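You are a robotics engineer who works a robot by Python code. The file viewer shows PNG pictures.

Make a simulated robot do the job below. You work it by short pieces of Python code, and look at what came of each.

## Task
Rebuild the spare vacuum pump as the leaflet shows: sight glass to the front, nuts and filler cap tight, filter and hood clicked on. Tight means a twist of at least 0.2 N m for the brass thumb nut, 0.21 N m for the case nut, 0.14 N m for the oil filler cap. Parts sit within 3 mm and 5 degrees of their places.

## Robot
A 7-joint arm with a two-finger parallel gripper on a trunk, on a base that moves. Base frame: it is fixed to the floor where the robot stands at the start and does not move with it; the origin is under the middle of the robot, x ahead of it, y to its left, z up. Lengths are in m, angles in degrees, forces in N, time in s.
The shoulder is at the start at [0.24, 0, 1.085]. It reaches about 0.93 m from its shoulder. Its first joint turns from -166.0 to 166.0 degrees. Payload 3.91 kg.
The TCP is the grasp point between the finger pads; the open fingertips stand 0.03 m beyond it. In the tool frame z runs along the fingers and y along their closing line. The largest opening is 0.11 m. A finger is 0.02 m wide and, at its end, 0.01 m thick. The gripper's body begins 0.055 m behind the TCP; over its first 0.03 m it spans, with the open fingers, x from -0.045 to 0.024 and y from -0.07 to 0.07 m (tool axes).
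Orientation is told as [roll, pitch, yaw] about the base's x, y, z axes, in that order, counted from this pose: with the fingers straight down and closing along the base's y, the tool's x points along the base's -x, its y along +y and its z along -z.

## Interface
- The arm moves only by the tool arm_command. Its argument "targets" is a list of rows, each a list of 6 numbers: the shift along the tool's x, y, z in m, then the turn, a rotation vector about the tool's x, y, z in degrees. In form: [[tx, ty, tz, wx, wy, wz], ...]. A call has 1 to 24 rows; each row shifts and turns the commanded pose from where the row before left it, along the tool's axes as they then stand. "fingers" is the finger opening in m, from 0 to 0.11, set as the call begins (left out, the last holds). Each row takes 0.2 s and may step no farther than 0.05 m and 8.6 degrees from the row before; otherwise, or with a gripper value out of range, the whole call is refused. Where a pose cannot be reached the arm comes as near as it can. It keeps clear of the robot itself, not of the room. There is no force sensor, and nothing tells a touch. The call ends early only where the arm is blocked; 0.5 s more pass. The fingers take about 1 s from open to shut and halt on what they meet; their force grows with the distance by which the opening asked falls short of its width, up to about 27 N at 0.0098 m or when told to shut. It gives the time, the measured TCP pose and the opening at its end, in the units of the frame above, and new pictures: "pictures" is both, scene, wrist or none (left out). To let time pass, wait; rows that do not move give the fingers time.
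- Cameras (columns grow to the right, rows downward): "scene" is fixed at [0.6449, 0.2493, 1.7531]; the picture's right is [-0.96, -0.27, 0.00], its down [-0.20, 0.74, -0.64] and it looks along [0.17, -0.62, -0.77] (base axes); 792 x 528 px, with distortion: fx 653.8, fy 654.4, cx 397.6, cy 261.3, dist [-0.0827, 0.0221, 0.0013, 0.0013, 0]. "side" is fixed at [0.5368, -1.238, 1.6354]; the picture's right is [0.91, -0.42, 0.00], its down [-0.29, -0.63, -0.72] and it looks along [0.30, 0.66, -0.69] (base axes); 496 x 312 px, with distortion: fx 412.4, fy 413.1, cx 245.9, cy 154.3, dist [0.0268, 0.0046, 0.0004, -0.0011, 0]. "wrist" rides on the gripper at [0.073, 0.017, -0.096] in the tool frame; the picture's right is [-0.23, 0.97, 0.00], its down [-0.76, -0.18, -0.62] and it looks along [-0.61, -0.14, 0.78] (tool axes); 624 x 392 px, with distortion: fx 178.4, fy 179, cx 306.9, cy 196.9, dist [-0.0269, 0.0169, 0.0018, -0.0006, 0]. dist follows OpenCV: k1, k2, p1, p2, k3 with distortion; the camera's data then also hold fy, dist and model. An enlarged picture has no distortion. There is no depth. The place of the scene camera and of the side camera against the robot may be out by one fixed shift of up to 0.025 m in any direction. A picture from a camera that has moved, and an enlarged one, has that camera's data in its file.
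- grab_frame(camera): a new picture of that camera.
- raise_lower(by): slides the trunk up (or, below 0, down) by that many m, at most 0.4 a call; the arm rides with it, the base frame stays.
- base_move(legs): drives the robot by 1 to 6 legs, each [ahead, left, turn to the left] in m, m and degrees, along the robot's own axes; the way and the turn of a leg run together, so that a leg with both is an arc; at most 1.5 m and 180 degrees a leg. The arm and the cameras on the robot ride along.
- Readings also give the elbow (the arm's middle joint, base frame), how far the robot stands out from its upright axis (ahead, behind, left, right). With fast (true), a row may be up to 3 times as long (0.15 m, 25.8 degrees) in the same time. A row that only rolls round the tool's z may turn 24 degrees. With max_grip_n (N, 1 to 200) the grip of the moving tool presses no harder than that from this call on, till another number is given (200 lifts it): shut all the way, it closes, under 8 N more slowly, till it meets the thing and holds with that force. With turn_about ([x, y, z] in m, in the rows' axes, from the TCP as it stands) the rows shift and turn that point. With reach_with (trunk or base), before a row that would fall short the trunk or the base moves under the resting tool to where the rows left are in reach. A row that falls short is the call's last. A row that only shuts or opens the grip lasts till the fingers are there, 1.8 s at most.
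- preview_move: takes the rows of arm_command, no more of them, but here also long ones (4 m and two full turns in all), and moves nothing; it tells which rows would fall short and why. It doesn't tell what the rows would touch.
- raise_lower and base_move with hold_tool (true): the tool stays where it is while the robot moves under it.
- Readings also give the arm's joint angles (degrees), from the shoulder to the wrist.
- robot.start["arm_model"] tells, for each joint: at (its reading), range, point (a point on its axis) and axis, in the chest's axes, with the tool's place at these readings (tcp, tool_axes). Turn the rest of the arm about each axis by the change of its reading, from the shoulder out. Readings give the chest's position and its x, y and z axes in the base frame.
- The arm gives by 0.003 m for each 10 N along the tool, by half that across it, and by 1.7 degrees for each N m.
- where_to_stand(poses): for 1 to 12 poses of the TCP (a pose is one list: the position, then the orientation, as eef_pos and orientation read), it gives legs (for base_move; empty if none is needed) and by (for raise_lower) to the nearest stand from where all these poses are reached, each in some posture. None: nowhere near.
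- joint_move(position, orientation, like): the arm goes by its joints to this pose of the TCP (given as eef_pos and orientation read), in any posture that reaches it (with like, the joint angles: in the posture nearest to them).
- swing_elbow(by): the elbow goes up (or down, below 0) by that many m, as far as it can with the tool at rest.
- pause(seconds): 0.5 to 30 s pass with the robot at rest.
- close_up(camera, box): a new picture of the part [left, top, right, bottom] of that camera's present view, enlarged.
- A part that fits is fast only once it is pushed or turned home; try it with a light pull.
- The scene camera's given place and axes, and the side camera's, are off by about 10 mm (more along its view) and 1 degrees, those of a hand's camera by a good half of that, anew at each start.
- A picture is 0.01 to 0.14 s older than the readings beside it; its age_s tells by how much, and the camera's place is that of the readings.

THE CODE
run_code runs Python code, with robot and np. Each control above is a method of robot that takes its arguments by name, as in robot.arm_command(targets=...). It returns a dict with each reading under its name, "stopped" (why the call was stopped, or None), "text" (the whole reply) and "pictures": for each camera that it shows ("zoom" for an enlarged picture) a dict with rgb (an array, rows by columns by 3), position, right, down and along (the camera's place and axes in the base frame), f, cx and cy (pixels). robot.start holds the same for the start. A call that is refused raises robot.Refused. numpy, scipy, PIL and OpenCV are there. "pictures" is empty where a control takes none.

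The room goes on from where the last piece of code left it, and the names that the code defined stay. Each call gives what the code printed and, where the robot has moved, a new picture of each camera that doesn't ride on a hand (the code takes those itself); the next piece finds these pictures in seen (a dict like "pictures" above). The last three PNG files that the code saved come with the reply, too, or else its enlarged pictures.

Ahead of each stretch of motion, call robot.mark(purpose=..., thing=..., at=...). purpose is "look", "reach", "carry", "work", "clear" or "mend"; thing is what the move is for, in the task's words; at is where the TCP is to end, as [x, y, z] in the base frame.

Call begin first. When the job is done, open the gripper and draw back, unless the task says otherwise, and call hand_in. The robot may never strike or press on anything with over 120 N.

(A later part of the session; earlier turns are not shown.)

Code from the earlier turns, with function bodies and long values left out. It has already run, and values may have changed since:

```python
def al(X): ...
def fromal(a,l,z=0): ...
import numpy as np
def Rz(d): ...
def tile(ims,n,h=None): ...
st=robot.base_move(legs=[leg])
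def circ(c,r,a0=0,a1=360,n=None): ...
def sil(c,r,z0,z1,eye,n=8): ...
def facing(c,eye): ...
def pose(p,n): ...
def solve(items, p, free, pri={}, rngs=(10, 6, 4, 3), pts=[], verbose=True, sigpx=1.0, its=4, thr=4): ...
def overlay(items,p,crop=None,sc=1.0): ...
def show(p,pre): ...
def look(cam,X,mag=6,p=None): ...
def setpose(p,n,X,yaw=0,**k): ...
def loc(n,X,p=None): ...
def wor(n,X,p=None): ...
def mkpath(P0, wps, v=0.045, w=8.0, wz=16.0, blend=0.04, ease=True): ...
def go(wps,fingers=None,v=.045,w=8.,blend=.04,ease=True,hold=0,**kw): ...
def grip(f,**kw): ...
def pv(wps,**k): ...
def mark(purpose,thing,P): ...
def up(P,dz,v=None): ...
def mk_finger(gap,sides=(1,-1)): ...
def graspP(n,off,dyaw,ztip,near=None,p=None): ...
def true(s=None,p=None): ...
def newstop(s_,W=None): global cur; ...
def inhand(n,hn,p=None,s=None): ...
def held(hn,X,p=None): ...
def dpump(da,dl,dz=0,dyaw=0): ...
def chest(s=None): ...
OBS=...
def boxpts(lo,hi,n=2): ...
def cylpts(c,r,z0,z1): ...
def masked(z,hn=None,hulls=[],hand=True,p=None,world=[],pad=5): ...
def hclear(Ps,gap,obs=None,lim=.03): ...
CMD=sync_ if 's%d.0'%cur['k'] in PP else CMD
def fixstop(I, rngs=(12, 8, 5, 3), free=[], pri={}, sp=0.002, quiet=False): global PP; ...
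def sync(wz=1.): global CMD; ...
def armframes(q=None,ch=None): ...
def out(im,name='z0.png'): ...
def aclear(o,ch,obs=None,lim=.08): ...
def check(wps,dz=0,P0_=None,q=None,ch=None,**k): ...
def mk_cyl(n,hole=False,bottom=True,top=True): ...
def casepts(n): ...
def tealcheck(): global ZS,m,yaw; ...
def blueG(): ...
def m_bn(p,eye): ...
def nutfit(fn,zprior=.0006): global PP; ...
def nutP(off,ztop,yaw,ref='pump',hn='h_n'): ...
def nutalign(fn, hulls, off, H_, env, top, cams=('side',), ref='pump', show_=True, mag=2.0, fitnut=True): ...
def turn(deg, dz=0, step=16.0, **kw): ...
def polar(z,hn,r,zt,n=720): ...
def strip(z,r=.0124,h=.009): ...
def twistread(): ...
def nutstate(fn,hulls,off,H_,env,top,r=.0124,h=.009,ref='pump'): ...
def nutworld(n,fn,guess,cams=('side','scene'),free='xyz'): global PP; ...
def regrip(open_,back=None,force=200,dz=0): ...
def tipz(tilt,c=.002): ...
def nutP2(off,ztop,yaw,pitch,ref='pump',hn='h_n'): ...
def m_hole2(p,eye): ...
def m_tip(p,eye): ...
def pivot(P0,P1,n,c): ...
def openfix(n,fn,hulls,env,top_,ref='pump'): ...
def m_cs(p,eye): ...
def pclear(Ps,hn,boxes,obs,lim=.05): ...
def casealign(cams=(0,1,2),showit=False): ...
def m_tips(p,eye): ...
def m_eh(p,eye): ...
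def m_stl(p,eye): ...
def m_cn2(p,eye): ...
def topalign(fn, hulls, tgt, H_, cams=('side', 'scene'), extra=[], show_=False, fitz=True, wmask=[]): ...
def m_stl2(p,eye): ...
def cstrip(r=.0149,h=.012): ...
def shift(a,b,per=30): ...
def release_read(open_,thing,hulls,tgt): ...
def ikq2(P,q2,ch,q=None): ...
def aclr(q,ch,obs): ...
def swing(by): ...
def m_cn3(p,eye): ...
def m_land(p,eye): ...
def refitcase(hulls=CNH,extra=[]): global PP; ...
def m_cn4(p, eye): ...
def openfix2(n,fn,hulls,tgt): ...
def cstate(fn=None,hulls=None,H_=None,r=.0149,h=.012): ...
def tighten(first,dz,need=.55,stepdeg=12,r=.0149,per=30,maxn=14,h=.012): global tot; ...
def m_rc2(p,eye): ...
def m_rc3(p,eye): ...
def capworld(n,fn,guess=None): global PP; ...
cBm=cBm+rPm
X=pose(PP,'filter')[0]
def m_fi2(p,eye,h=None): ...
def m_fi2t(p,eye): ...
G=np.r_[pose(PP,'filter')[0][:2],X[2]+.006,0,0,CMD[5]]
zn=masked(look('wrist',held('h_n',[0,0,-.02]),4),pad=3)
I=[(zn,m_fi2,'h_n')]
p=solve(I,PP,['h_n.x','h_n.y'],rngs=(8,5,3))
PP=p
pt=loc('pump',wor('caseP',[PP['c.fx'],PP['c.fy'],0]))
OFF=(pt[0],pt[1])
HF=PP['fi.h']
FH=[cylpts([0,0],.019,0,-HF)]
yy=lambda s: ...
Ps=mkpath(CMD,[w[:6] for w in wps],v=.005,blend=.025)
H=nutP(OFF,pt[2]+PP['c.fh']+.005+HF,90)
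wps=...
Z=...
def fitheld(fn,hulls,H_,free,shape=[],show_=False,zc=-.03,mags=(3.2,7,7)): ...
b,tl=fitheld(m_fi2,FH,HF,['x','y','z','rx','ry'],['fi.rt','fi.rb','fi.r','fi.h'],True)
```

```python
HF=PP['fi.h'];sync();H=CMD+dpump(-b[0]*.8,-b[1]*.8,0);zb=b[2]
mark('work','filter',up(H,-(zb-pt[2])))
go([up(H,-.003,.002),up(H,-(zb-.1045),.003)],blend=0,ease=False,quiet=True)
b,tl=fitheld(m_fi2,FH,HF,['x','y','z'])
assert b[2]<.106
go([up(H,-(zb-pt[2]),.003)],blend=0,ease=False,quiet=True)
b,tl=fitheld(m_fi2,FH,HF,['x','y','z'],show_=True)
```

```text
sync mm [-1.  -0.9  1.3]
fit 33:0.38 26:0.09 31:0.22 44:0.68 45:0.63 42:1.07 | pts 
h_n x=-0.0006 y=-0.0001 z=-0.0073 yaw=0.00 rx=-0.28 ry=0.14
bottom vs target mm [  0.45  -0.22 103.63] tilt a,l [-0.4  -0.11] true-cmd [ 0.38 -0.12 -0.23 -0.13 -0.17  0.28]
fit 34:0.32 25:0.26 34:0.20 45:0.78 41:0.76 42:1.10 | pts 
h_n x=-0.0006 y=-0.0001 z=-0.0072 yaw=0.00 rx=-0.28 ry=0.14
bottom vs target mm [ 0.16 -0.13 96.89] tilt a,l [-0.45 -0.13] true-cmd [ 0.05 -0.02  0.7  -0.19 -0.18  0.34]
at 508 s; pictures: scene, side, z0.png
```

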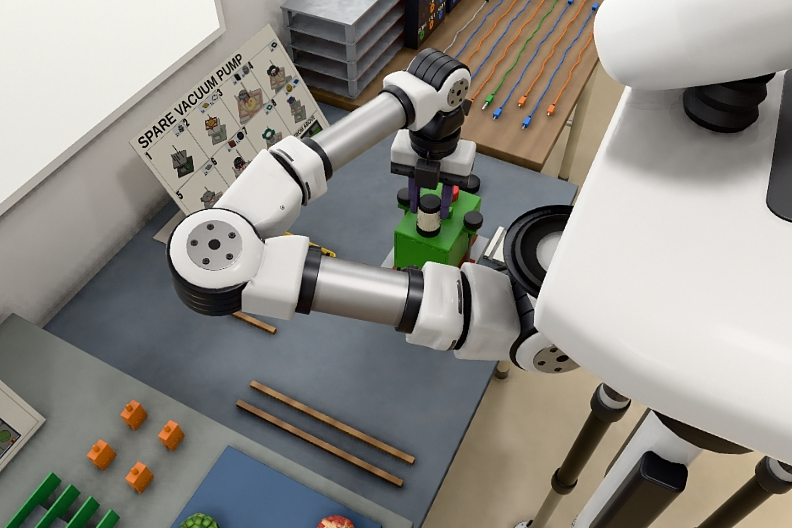

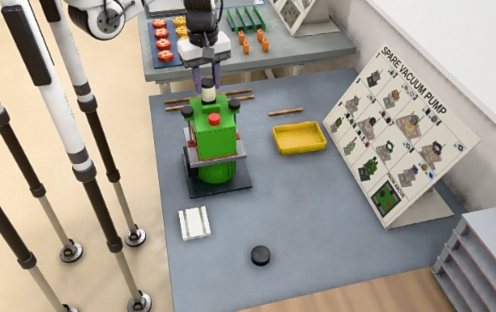

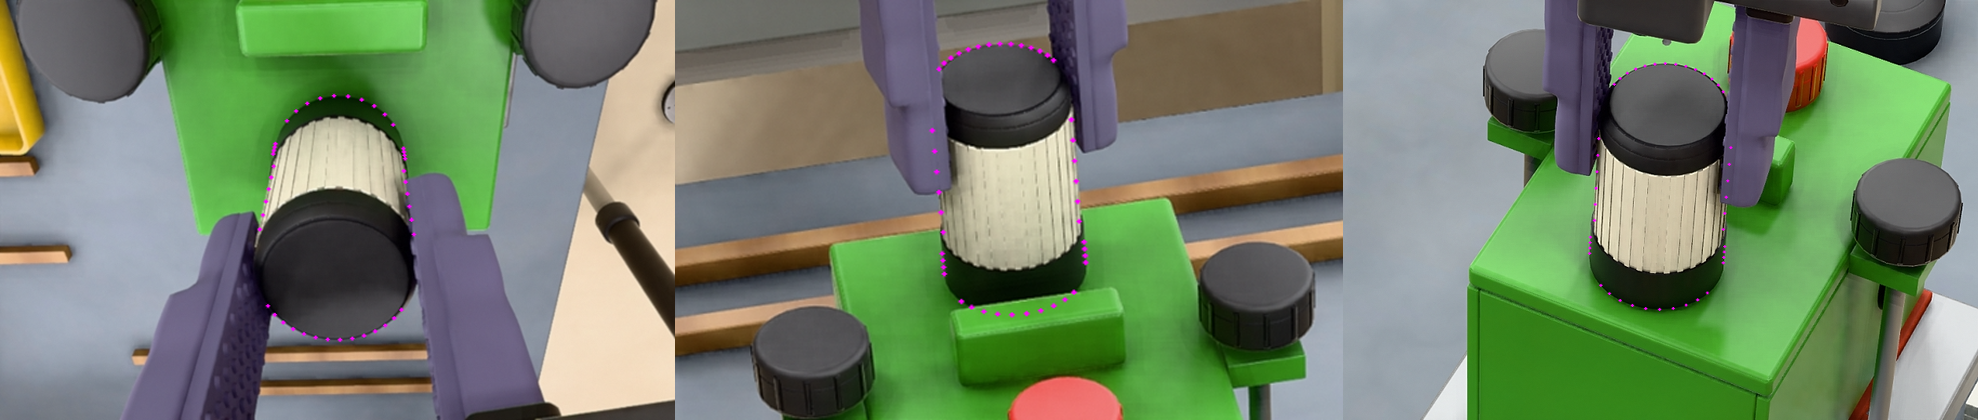

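```python
z0=true()[2];b0=b.copy()
go([up(CMD,-.006,.002)],blend=0,ease=False,quiet=True)
b,tl=fitheld(m_fi2,FH,HF,['x','y','z'],show_=True);print(st['stopped'],'sank mm',(b0[2]-b[2])*1e3)
```

```text
fit 34:0.37 23:0.11 33:0.21 43:0.67 44:0.66 42:1.24 | pts 
h_n x=-0.0007 y=0.0000 z=-0.0071 yaw=0.00 rx=-0.28 ry=0.14
bottom vs target mm [ 0.1   0.01 95.96] tilt a,l [-0.34 -0.04] true-cmd [ 0.28  0.32  5.68 -0.06 -0.11  0.34]
None sank mm 0.9221278276096978
at 509 s; pictures: scene, side, z0.png
```

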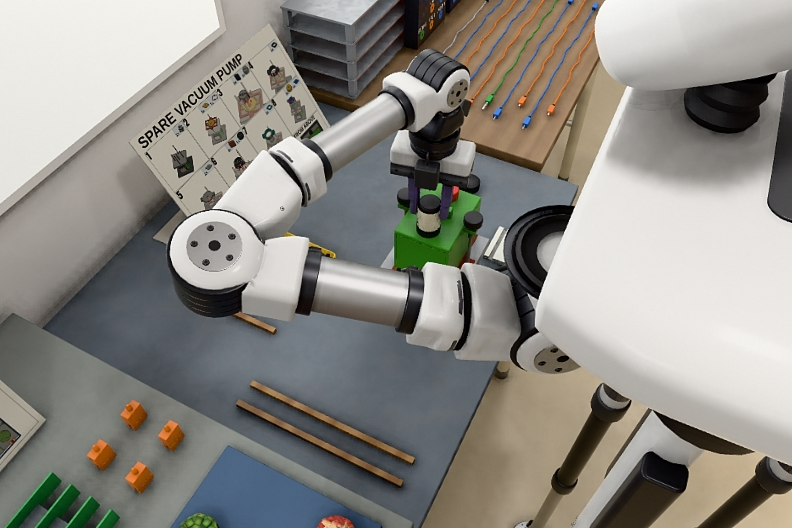

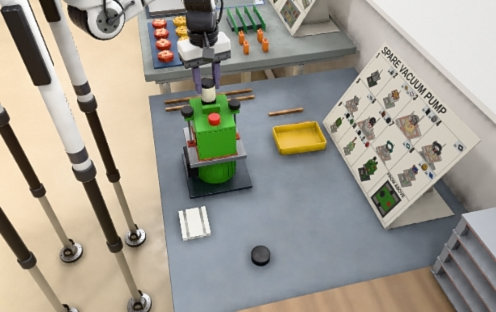

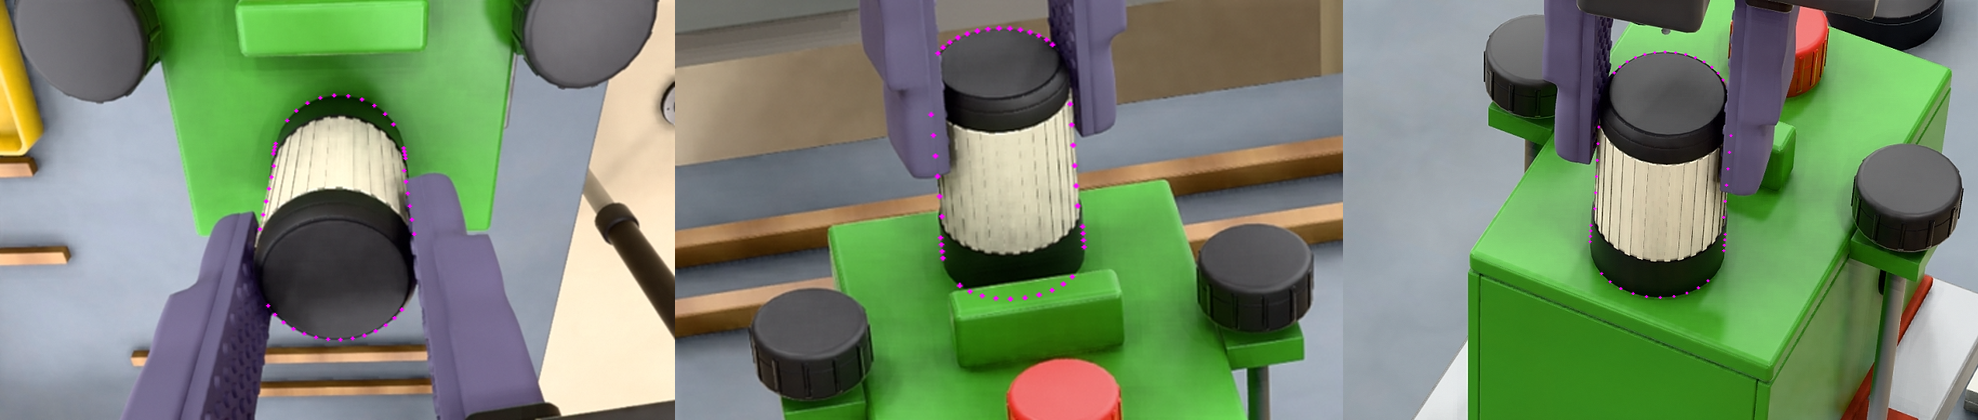

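```python
b0=b.copy();P=CMD.copy();P[2]=true()[2]+.0022
go([np.r_[P,.003]],blend=0,ease=False,quiet=True)
b,tl=fitheld(m_fi2,FH,HF,['x','y','z'],show_=True);print(st['stopped'],'rose mm',(b[2]-b0[2])*1e3)
```

```text
fit 34:0.33 26:0.13 35:0.23 42:0.72 44:0.68 42:0.79 | pts 
h_n x=-0.0006 y=-0.0000 z=-0.0072 yaw=0.00 rx=-0.28 ry=0.14
bottom vs target mm [ 0.1   0.06 95.98] tilt a,l [-0.26 -0.05] true-cmd [ 0.33  0.31 -2.11  0.01 -0.13  0.33]
None rose mm 0.014613290130971457
at 510 s; pictures: scene, side, z0.png
```

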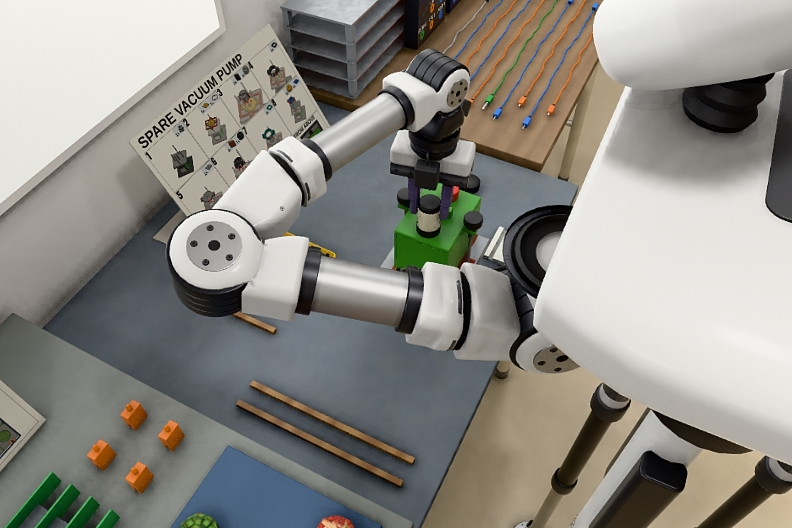

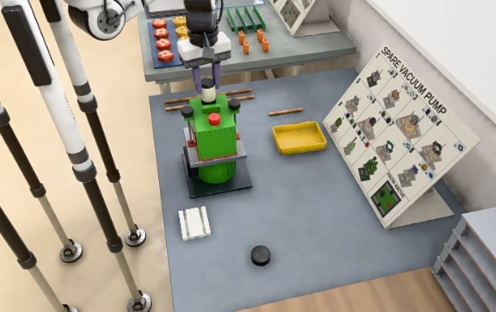

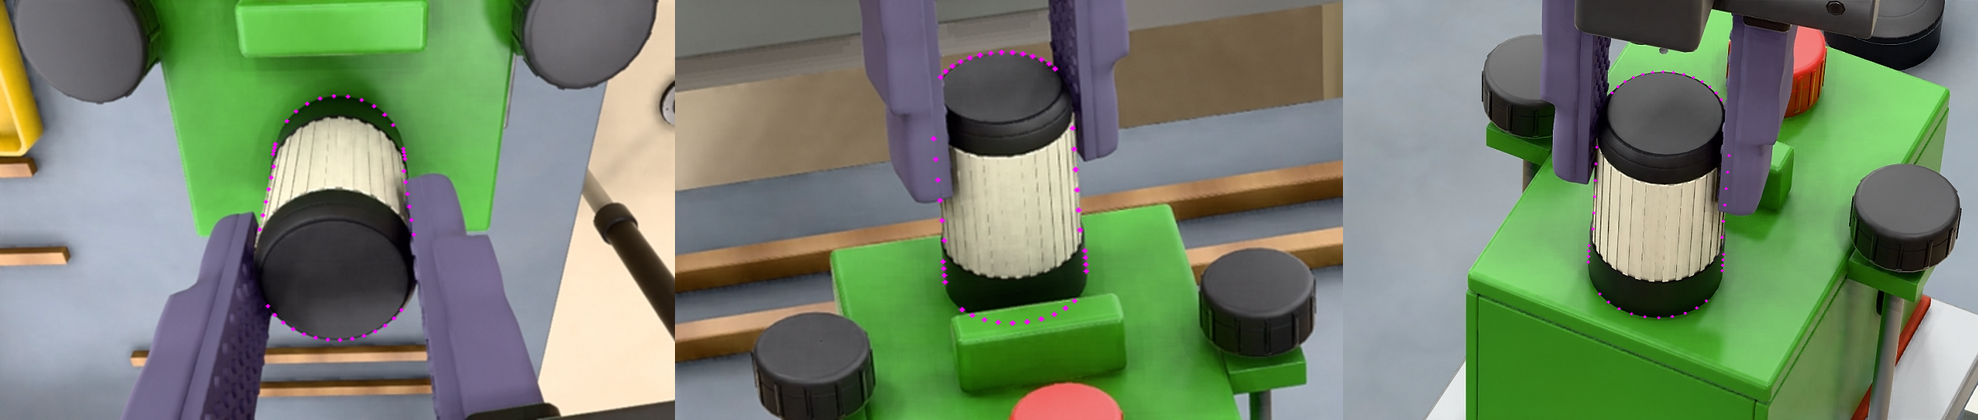

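```python
setpose(PP,'filterP',held('h_n',[0,0,0]),0);print(np.round(1e3*loc('pump',wor('filterP',[0,0,0])),2))
OBS['filterP']=np.vstack([circ(wor('filterP',[0,0,z]),.018,n=16)[0] for z in np.arange(0.001,-.062,-.01)])
G=graspP('hood',(0,0),0,PP['table.z']+.003);G[5]=140
a=up(CMD,.045,.025);m_=np.r_[fromal(.895,-.52,1.09),0,0,120];b_=G.copy();b_[2]=G[2]+.12
wps=[m_,b_,up(G,.045),up(G,.022,.02)]
Ps=mkpath(a[:6],[w[:6] for w in wps]+[G],v=.03,blend=.03);ch=chest()
for q2 in(86,92,98):
    q=None;c=[]
    for P in Ps: q=ikq2(P,q2,ch,q)[0];c.append(aclr(q,ch,['filterP','case','cnutB','cap']))
    print(q2,np.round(c,3))
check(wps+[G],P0_=a[:6],blend=.03);hclear(Ps,.06);print(st['joint angles'])
```

```text
[  0.24  39.5  157.65]
86 [0.175 0.159 0.146 0.137 0.13  0.123 0.107 0.09  0.08  0.073 0.065 0.056 0.047 0.038 0.031 0.027 0.023 0.019 0.017]
92 [0.194 0.181 0.167 0.157 0.15  0.145 0.136 0.12  0.108 0.1   0.092 0.083 0.073 0.064 0.057 0.052 0.047 0.042 0.039]
98 [0.2   0.196 0.187 0.176 0.169 0.165 0.158 0.145 0.136 0.127 0.118 0.108 0.099 0.09  0.083 0.078 0.073 0.068 0.065]
arm {'filterP': (0.025, 'elbow'), 'cnutB': (0.051, 'fore2'), 'studs': (0.063, 'fore2'), 'case': (0.053, 'fore2'), 'cap': (0.062, 'fore2')}
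  err 0.0000 qmin [-27.  88.  68.  74.  64.  70. -72.] qmax [ 27. 111. 110. 133.  86.  95. -33.] end [ 27.  88. 110.  74.  86.  70. -71.]
hand clearance {'filterP': (0.0246, 'tip-1')}
[-30.5, 101.0, 73.3, 138.0, 70.2, 92.8, -30.4]
at 510 s; pictures: none, as the robot has not moved
```

```python
mark('clear','filter',a[:6]);grip(.060,quiet=True);go([a],quiet=True)
mark('reach','hood',G);swing(.08);check(wps+[G],blend=.03)
go(wps,blend=.03);assert not st['stopped'];aclear([(np.array(st['joint angles']),0,0)],chest(),lim=.12)
PP.update({'ho.k':.0135,'ho.rt':.0158})
def m_ho2(p,eye,h=None):
    fa=facing((0,0),eye);h=h or p['ho.h'];r=p['ho.r'];zs=-h+p['ho.k']
    return [circ([0,0,0],p['ho.rt'],fa-50,fa+50,8),circ([0,0,-h+.0004],r-.0003,fa-60,fa+60,10),circ([0,0,zs],r,fa+92,fa+120,4),circ([0,0,zs],r,fa+240,fa+268,4),circ([0,0,zs],r,fa-50,fa+50,8)]+sil((0,0),r,-h+.001,zs-.001,eye,5)
Z=[look('wrist',wor('hood',[0,0,-.01]),4.5),look('side',wor('hood',[0,0,-.005]),7),look('scene',wor('hood',[0,0,-.005]),8)]
out(tile(overlay([(z,m_ho2,'hood') for z in Z]+[(z,mk_finger(cur['gap']),'h_f') for z in Z],PP),2,560))
```

```text
t=512.3 stopped: None | meas [ 0.7925 -0.4501  1.1093] [-0.12 -0.24 90.32] | meas-cmd mm [-0.1 -1.2  0.3] [-0.1  -0.24  0.32] | gap 0.0597 | q [-35.5, 115.9, 70.2, 134.7, 58.2, 85.0, -23.1] | chest [0.5031, -0.1933, 1.1604]
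None elbow [0.9077, -0.1094, 1.3263]
arm {'filterP': (0.054, 'elbow'), 'case': (0.077, 'fore2')}
  err 0.0000 qmin [-32.  96.  73.  74.  59.  62. -69.] qmax [ 31. 122. 121. 132.  74.  83. -26.] end [ 31.  96. 121.  74.  74.  62. -69.]
t=515.3 stopped: None | meas [ 0.7794 -0.7874  0.8349] [ -0.11   0.06 140.24] | meas-cmd mm [ 0.8 -0.3 -1.1] [-0.11  0.06  0.24] | gap 0.0597 | q [26.0, 88.8, 107.0, 75.0, 86.7, 73.5, -71.3] | chest [0.5032, -0.1943, 1.1596]
arm {'studs': (0.07, 'fore2'), 'case': (0.063, 'fore2'), 'cnutB': (0.058, 'fore2'), 'cnutF': (0.111, 'elbow'), 'cap': (0.07, 'fore2'), 'filterP': (0.029, 'elbow')}
at 515 s; pictures: scene, side, z0.png
```

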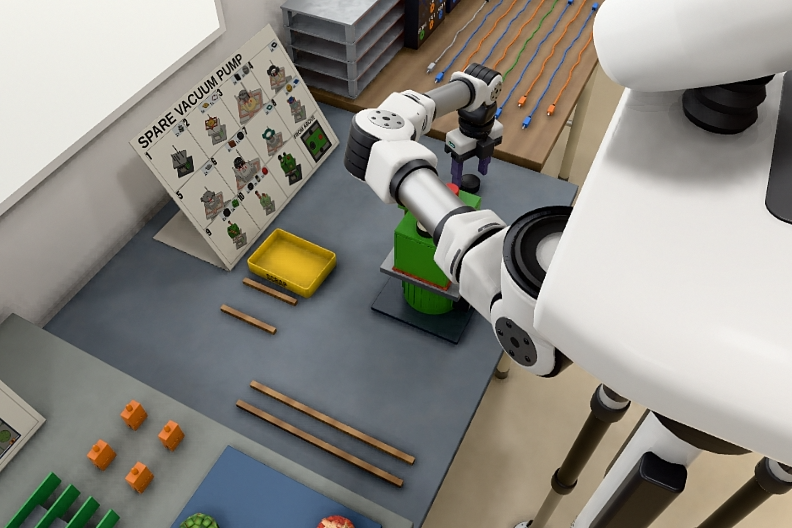

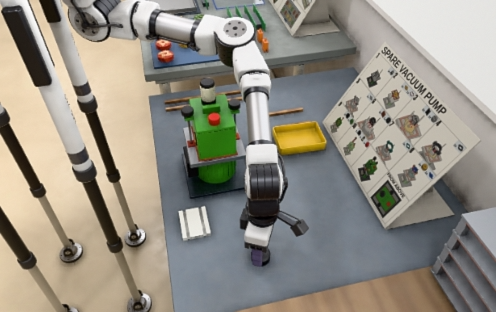

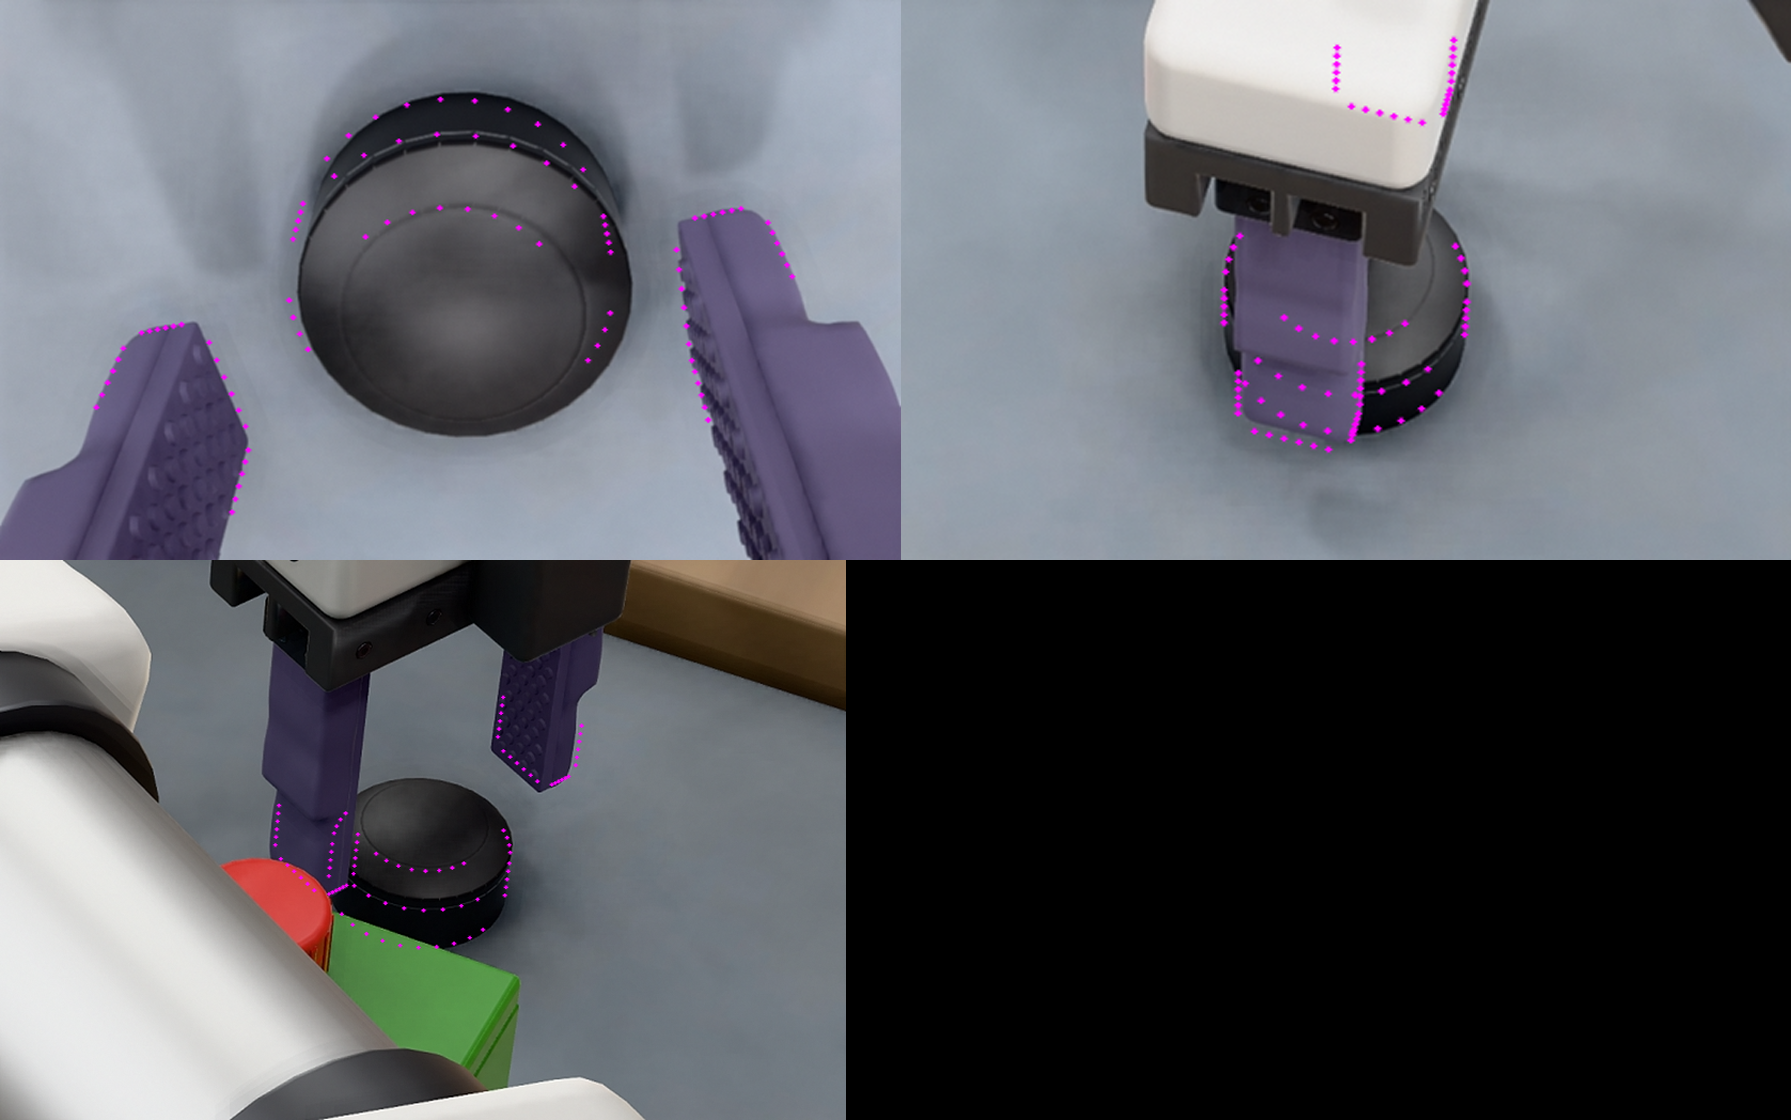

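```python
def m_ho2(p,eye,h=None):
    fa=facing((0,0),eye);h=h or p['ho.h'];r=p['ho.r'];zs=-h+p['ho.k']
    return [circ([0,0,-h+.0004],r-.0003,fa-60,fa+60,10),circ([0,0,zs+.001],r,fa+92,fa+125,5),circ([0,0,zs+.001],r,fa+235,fa+268,5),circ([0,0,0],p['ho.rt'],fa-50,fa+50,8)]+sil((0,0),r,-h+.001,zs-.001,eye,5)
I=[(masked(Z[0],pad=3),m_ho2,'hood'),(masked(Z[1],pad=3),m_ho2,'hood'),(Z[1],mk_finger(cur['gap']),'h_f',.6),(Z[2],mk_finger(cur['gap']),'h_f',.6)]
fixstop(I,rngs=(18,12,8,5));fixstop(I,free=['ho.r','ho.k','ho.rt'],pri={'ho.k':(.0135,.001)},rngs=(5,3))
print({k:round(PP[k]*1e3,2) for k in('ho.h','ho.r','ho.k','ho.rt')},np.round((true()-CMD)*[1e3,1e3,1e3,1,1,1],2))
out(tile(overlay([(z,m_ho2,'hood') for z in Z],PP),3,420))
F=armframes(np.array(st['joint angles']),chest());print('elbow',np.round(al(F[3][0]),3),'axis',np.round(F[3][1],2),'filter top',np.round(al(wor('filterP',[0,0,0])),3),'shoulder',np.round(al(F[1][0]),3))
out(tile([look('side',wor('filterP',[0,0,.05]),3.2)['rgb'],look('wrist',wor('filterP',[0,0,.03]),1.5)['rgb']],2,520),'z1.png')
```

```text
fit 35:1.74 15:1.36 40:1.72 40:0.25 | pts 
fit 33:0.14 15:0.62 32:0.48 38:0.25 | pts 
{'ho.h': np.float64(20.73), 'ho.r': np.float64(22.79), 'ho.k': np.float64(13.88), 'ho.rt': np.float64(16.1)} [ 1.09  1.61 -0.64 -0.11  0.06  0.24]
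elbow [ 0.94  -0.282  1.142] axis [ 0.16  0.25 -0.96] filter top [ 0.863 -0.293  1.055] shoulder [ 0.631 -0.096  1.16 ]
at 515 s; pictures: z0.png, z1.png
```

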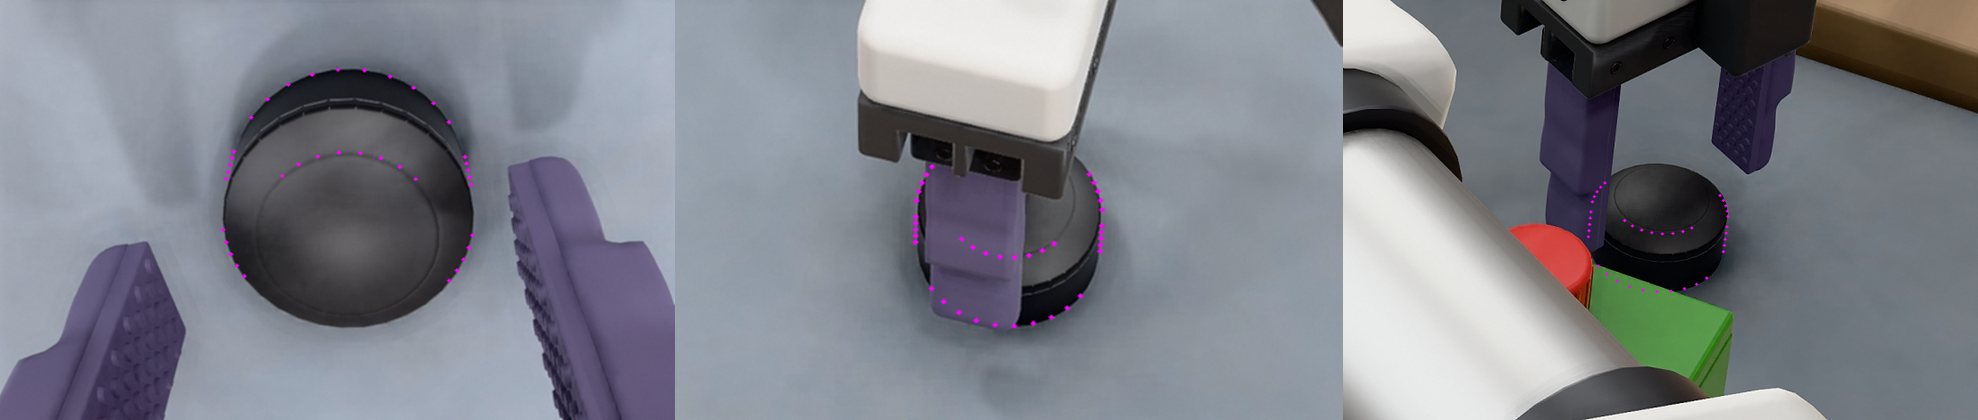

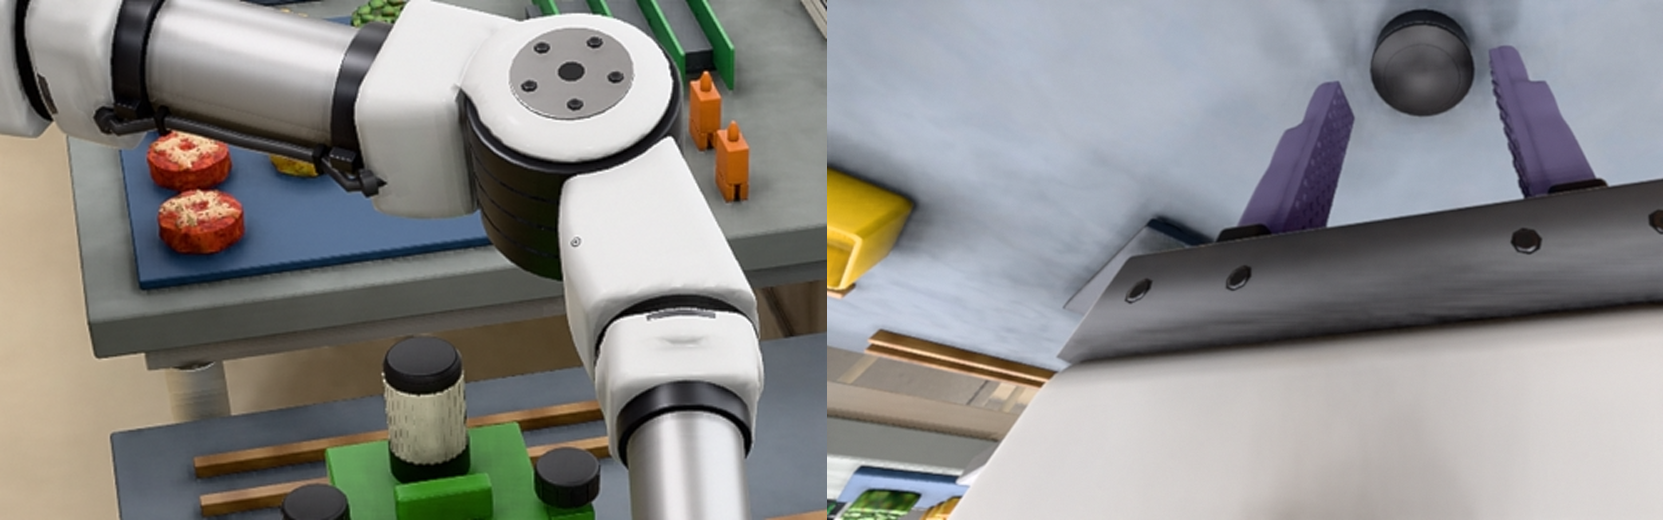

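```python
sync();G=graspP('hood',(0,0),0,PP['table.z']+.003);G[5]=CMD[5]
go([up(G,.018,.004),up(G,0,.009)],blend=0,ease=False,quiet=True);grip(0,max_grip_n=200);aclear([(np.array(st['joint angles']),0,0)],chest(),lim=.06)
inhand('hood','h_n');[PP.__setitem__('h_n.'+k,0.) for k in('yaw','rx','ry')];show(PP,'h_n')
zn=masked(look('wrist',held('h_n',[0,0,-.01]),4.5),pad=3);I=[(zn,m_ho2,'h_n')]
PP=solve(I,PP,['h_n.x','h_n.y','h_n.z'],{'h_n.z':(PP['h_n.z'],.0006)},rngs=(10,6,4,3));show(PP,'h_n')
out(tile(overlay(I,PP),1,520))
ft=loc('pump',wor('filterP',[0,0,0]));OFF=(ft[0],ft[1]);HH=PP['ho.h'];HOH=[cylpts([0,0],.0232,0,-HH)]
H=nutP(OFF,ft[2]+.0065+HH,92)
wps=[up(CMD,.04,.022),np.r_[fromal(.91,-.60,1.0),0,0,CMD[5]],np.r_[fromal(.89,-.48,1.125),0,0,125],np.r_[H[:2],H[2]+.028,H[3:]],up(H,.010,.02),up(H,0,.006)]
Ps=mkpath(CMD,[w[:6] for w in wps],v=.005,blend=.025);check(wps,blend=.025);hclear(Ps,.046);pclear(Ps[:-6],'h_n',{'f':([-.023,-.023,-HH],[.023,.023,0])},['case','cnutB','cap','filterP']);pv(wps,blend=.025)
```

```text
sync mm [ 1.1  1.6 -0.6]
t=517.5 stopped: None | meas [ 0.7791 -0.7891  0.814 ] [ -0.1    0.05 140.24] | meas-cmd mm [ 0.5 -2.  -0.1] [-0.1   0.05  0.24] | gap 0.0434 | q [26.9, 87.0, 108.0, 73.2, 87.7, 72.0, -70.9] | chest [0.5033, -0.1943, 1.1596]
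arm {'studs': (0.057, 'fore2'), 'case': (0.049, 'fore2'), 'cnutB': (0.045, 'fore2'), 'cap': (0.059, 'fore2'), 'filterP': (0.018, 'elbow')}
h_n x=0.0000 y=0.0000 z=-0.0123 yaw=0.00 rx=0.00 ry=0.00
fit 23:0.14 | pts 
h_n x=0.0004 y=-0.0001 z=-0.0122 yaw=0.00 rx=0.00 ry=0.00
arm {'studs': (0.063, 'fore2'), 'case': (0.055, 'fore2'), 'cnutB': (0.051, 'fore2'), 'cap': (0.064, 'fore2'), 'filterP': (0.024, 'elbow')}
  err 0.0000 qmin [-30.  88.  64.  75.  63.  73. -73.] qmax [ 26. 112. 108. 136.  87.  99. -32.] end [-30. 101.  68. 136.  66.  97. -32.]
hand clearance {'filterP': (0.0099, 'tip-1')}
part clearance {'filterP': (0.0321, 'f')}
17 rows; every row is in reach
at 518 s; pictures: scene, side, z0.png
```

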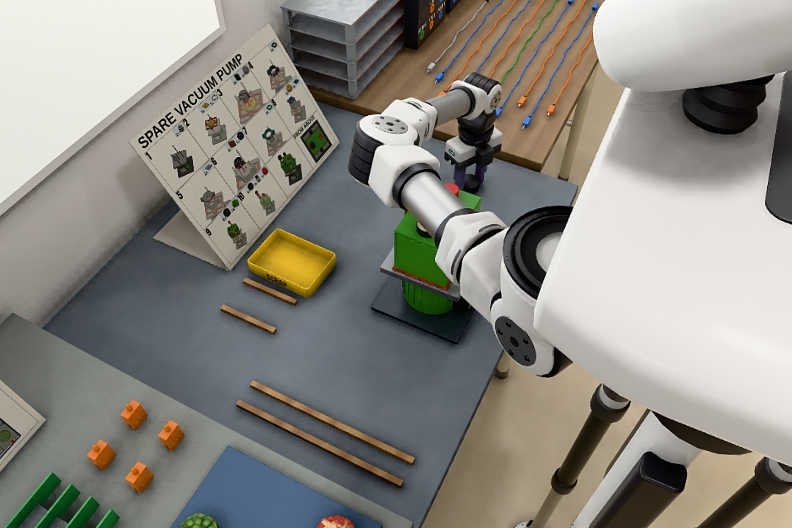

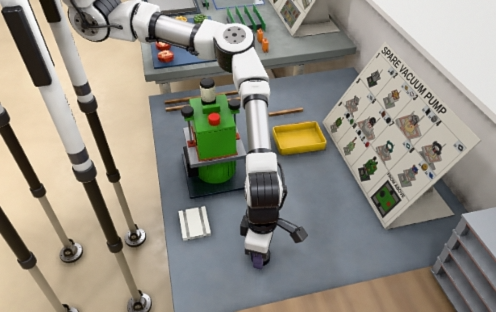

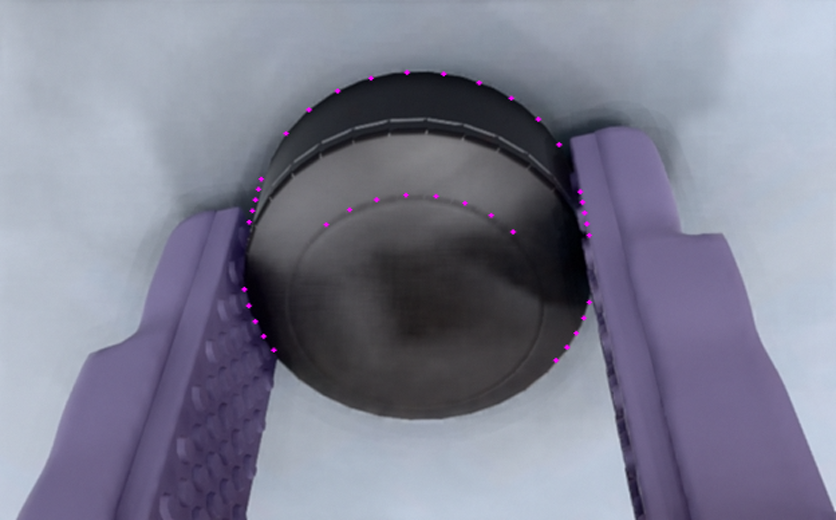

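```python
wps[1]=np.r_[fromal(.912,-.615,1.0),0,0,CMD[5]]
mark('carry','hood',up(H,-.018));go(wps,blend=.025);assert not st['stopped']
Z=[look('wrist',held('h_n',[0,0,-.03]),3.2),look('side',held('h_n',[0,0,-.035]),6.5),look('scene',held('h_n',[0,0,-.035]),7)]
out(tile(overlay([(z,m_ho2,'h_n') for z in Z]+[(z,m_fi2,'filterP') for z in Z],PP),2,560))
```

```text
t=521.2 stopped: None | meas [ 0.7914 -0.4521  1.0942] [-0.17 -0.22 92.44] | meas-cmd mm [-1.3 -2.  -0.6] [-0.17 -0.22  0.44] | gap 0.0434 | q [-29.0, 100.9, 67.6, 135.6, 66.3, 97.6, -33.1] | chest [0.5033, -0.1943, 1.1596]
at 521 s; pictures: scene, side, z0.png
```

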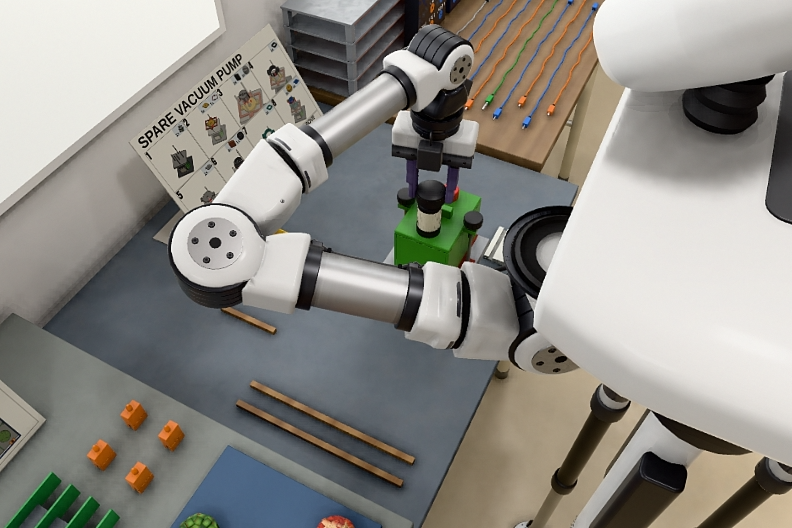

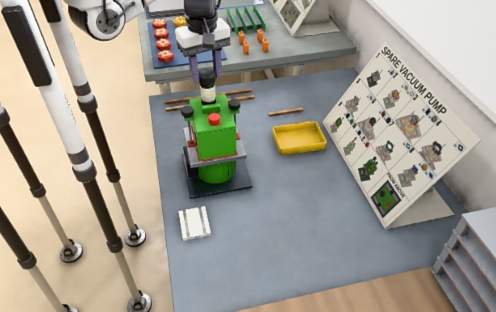

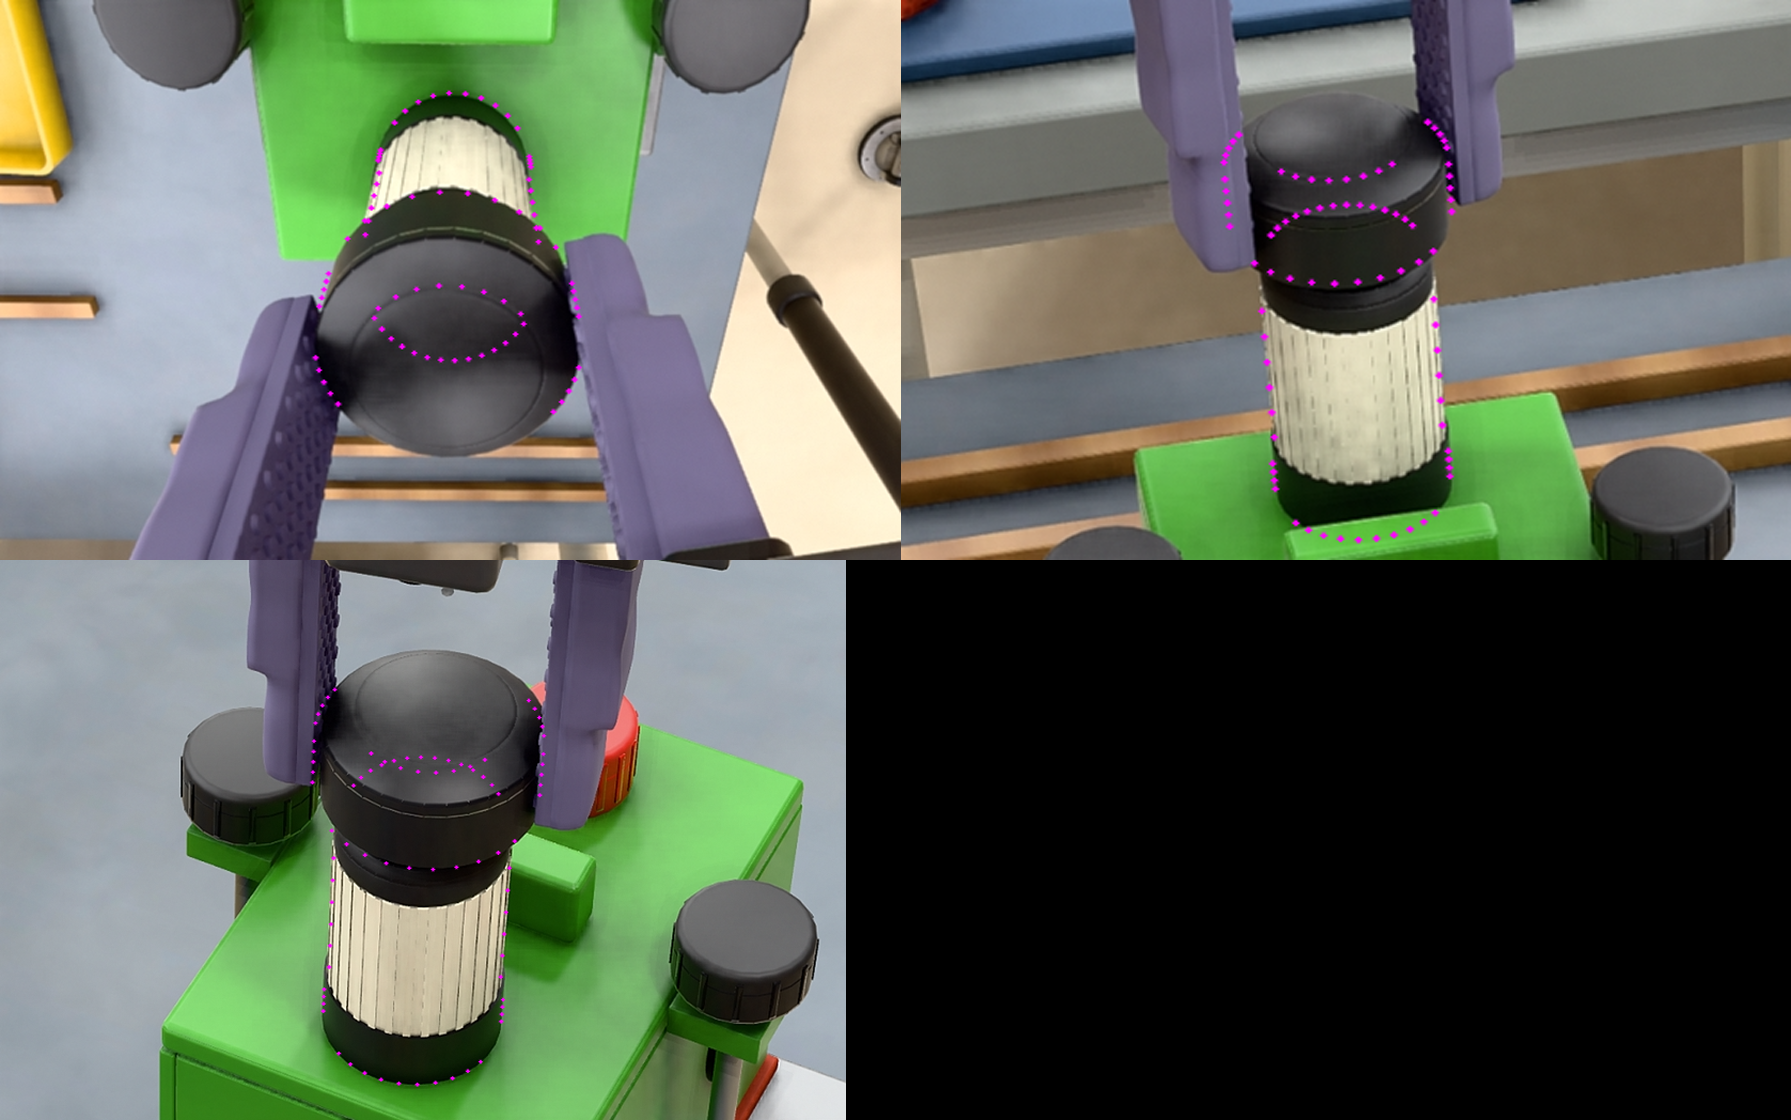

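```python
def m_ho3(p,eye):
    fa=facing((0,0),eye);h=p['ho.h'];r=p['ho.r'];zs=-h+p['ho.k']
    return [circ([0,0,-h+.0004],r-.0003,fa-60,fa+60,10),circ([0,0,zs+.001],r,fa+92,fa+115,4),circ([0,0,zs+.001],r,fa+245,fa+268,4),circ([0,0,0],p['ho.rt'],fa-50,fa+50,8),circ([0,0,zs-.0005],r,fa-50,fa+50,8)]+sil((0,0),r,-h+.001,zs-.001,eye,5)
p=solve([(masked(z,'h_n',HOH,world=[boxpts([-.021,-.007,0],[.021,.007,.018])@pose(PP,'caseP')[1].T+pose(PP,'caseP')[0]],pad=4),m_fi2,'filterP') for z in Z[1:]],PP,['filterP.x','filterP.y','filterP.z'],{'filterP.z':(PP['filterP.z'],.0004)},rngs=(6,4,3));print('filter top',np.round(1e3*loc('pump',wor('filterP',[0,0,0],p)),2))
zt0=PP['h_n.z']-PP['ho.h']
PP['ho.h']=.0225;PP['h_n.z']=zt0+.0225
b,tl=fitheld(m_ho3,HOH,PP['ho.h'],['x','y','z'],['ho.r','ho.h','ho.k','ho.rt'],False,zc=-.01,mags=(4,7,8));HH=PP['ho.h'];HOH=[cylpts([0,0],.0232,0,-HH)]
print({k:round(PP[k]*1e3,2) for k in('ho.h','ho.r','ho.k','ho.rt')})
b,tl=fitheld(m_ho3,HOH,HH,['x','y','z','rx','ry'],[],True,zc=-.01,mags=(4,9,10))
```

```text
fit 20:0.27 27:0.19 | pts 
filter top [  0.46  39.52 157.52]
fit 25:0.25 12:0.64 20:0.17 65:0.78 39:0.72 37:1.34 | pts 
h_n x=0.0004 y=-0.0001 z=-0.0115 yaw=0.00 rx=0.00 ry=0.00
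bottom vs target mm [ -0.66  -0.95 163.41] tilt a,l [-0.08 -0.26] true-cmd [-0.91 -0.97  0.25 -0.14 -0.23  0.43]
{'ho.h': np.float64(22.42), 'ho.r': np.float64(22.48), 'ho.k': np.float64(15.1), 'ho.rt': np.float64(15.73)}
fit 22:0.23 12:0.52 19:0.28 70:0.73 38:0.86 30:1.17 | pts 
h_n x=0.0004 y=-0.0001 z=-0.0114 yaw=0.00 rx=0.20 ry=-0.18
bottom vs target mm [ -0.82  -0.87 163.54] tilt a,l [ 0.15 -0.4 ] true-cmd [-0.95 -0.94  0.28 -0.15 -0.24  0.43]
at 521 s; pictures: z0.png
```

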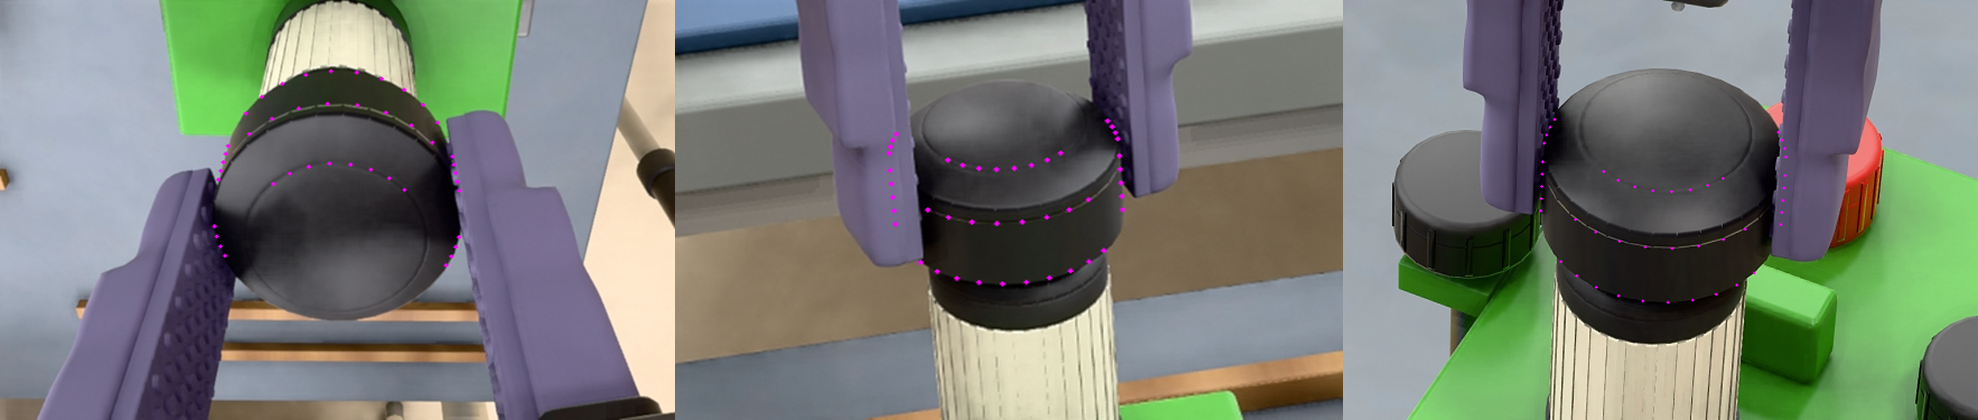

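```python
OFF=(.00035,.0395);b[0]-=.0001
sync();H=CMD+dpump(-b[0]*.85,-b[1]*.85,0);zb=b[2]
mark('work','hood',up(H,-(zb-.146)))
go([up(H,-.003,.002),up(H,-(zb-.153),.003)],blend=0,ease=False,quiet=True)
kw=dict(zc=-.01,mags=(4,9,10))
b,tl=fitheld(m_ho3,HOH,HH,['x','y','z'],**kw)
for zz_ in(.148,.1435):
    if (true()-CMD)[2]>.0014: break
    go([up(H,-(zb-zz_),.003)],blend=0,ease=False,quiet=True)
    b,tl=fitheld(m_ho3,HOH,HH,['x','y','z'],**kw)
out(tile([look(c,wor('filterP',[0,0,-.015]),8)['rgb'] for c in('side','scene')],2,520))
```

```text
sync mm [-0.9 -0.9  0.3]
fit 25:0.25 13:1.09 19:0.27 53:0.95 40:0.74 30:1.17 | pts 
h_n x=0.0005 y=-0.0001 z=-0.0115 yaw=0.00 rx=0.20 ry=-0.18
bottom vs target mm [ -0.05  -0.85 152.81] tilt a,l [ 0.1  -0.34] true-cmd [-0.06 -0.73 -0.16 -0.18 -0.17  0.39]
fit 26:0.27 13:0.37 19:0.16 58:0.89 36:0.76 29:1.21 | pts 
h_n x=0.0005 y=-0.0000 z=-0.0115 yaw=0.00 rx=0.20 ry=-0.18
bottom vs target mm [ -0.14  -0.66 147.98] tilt a,l [ 0.14 -0.39] true-cmd [-0.08 -0.57  0.03 -0.16 -0.22  0.41]
fit 26:0.24 13:0.38 19:0.20 48:0.85 39:0.81 32:0.97 | pts 
h_n x=0.0005 y=-0.0000 z=-0.0114 yaw=0.00 rx=0.20 ry=-0.18
bottom vs target mm [  0.04  -0.51 144.42] tilt a,l [ 0.1  -0.38] true-cmd [ 0.09 -0.41  0.91 -0.19 -0.21  0.42]
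at 524 s; pictures: scene, side, z0.png
```

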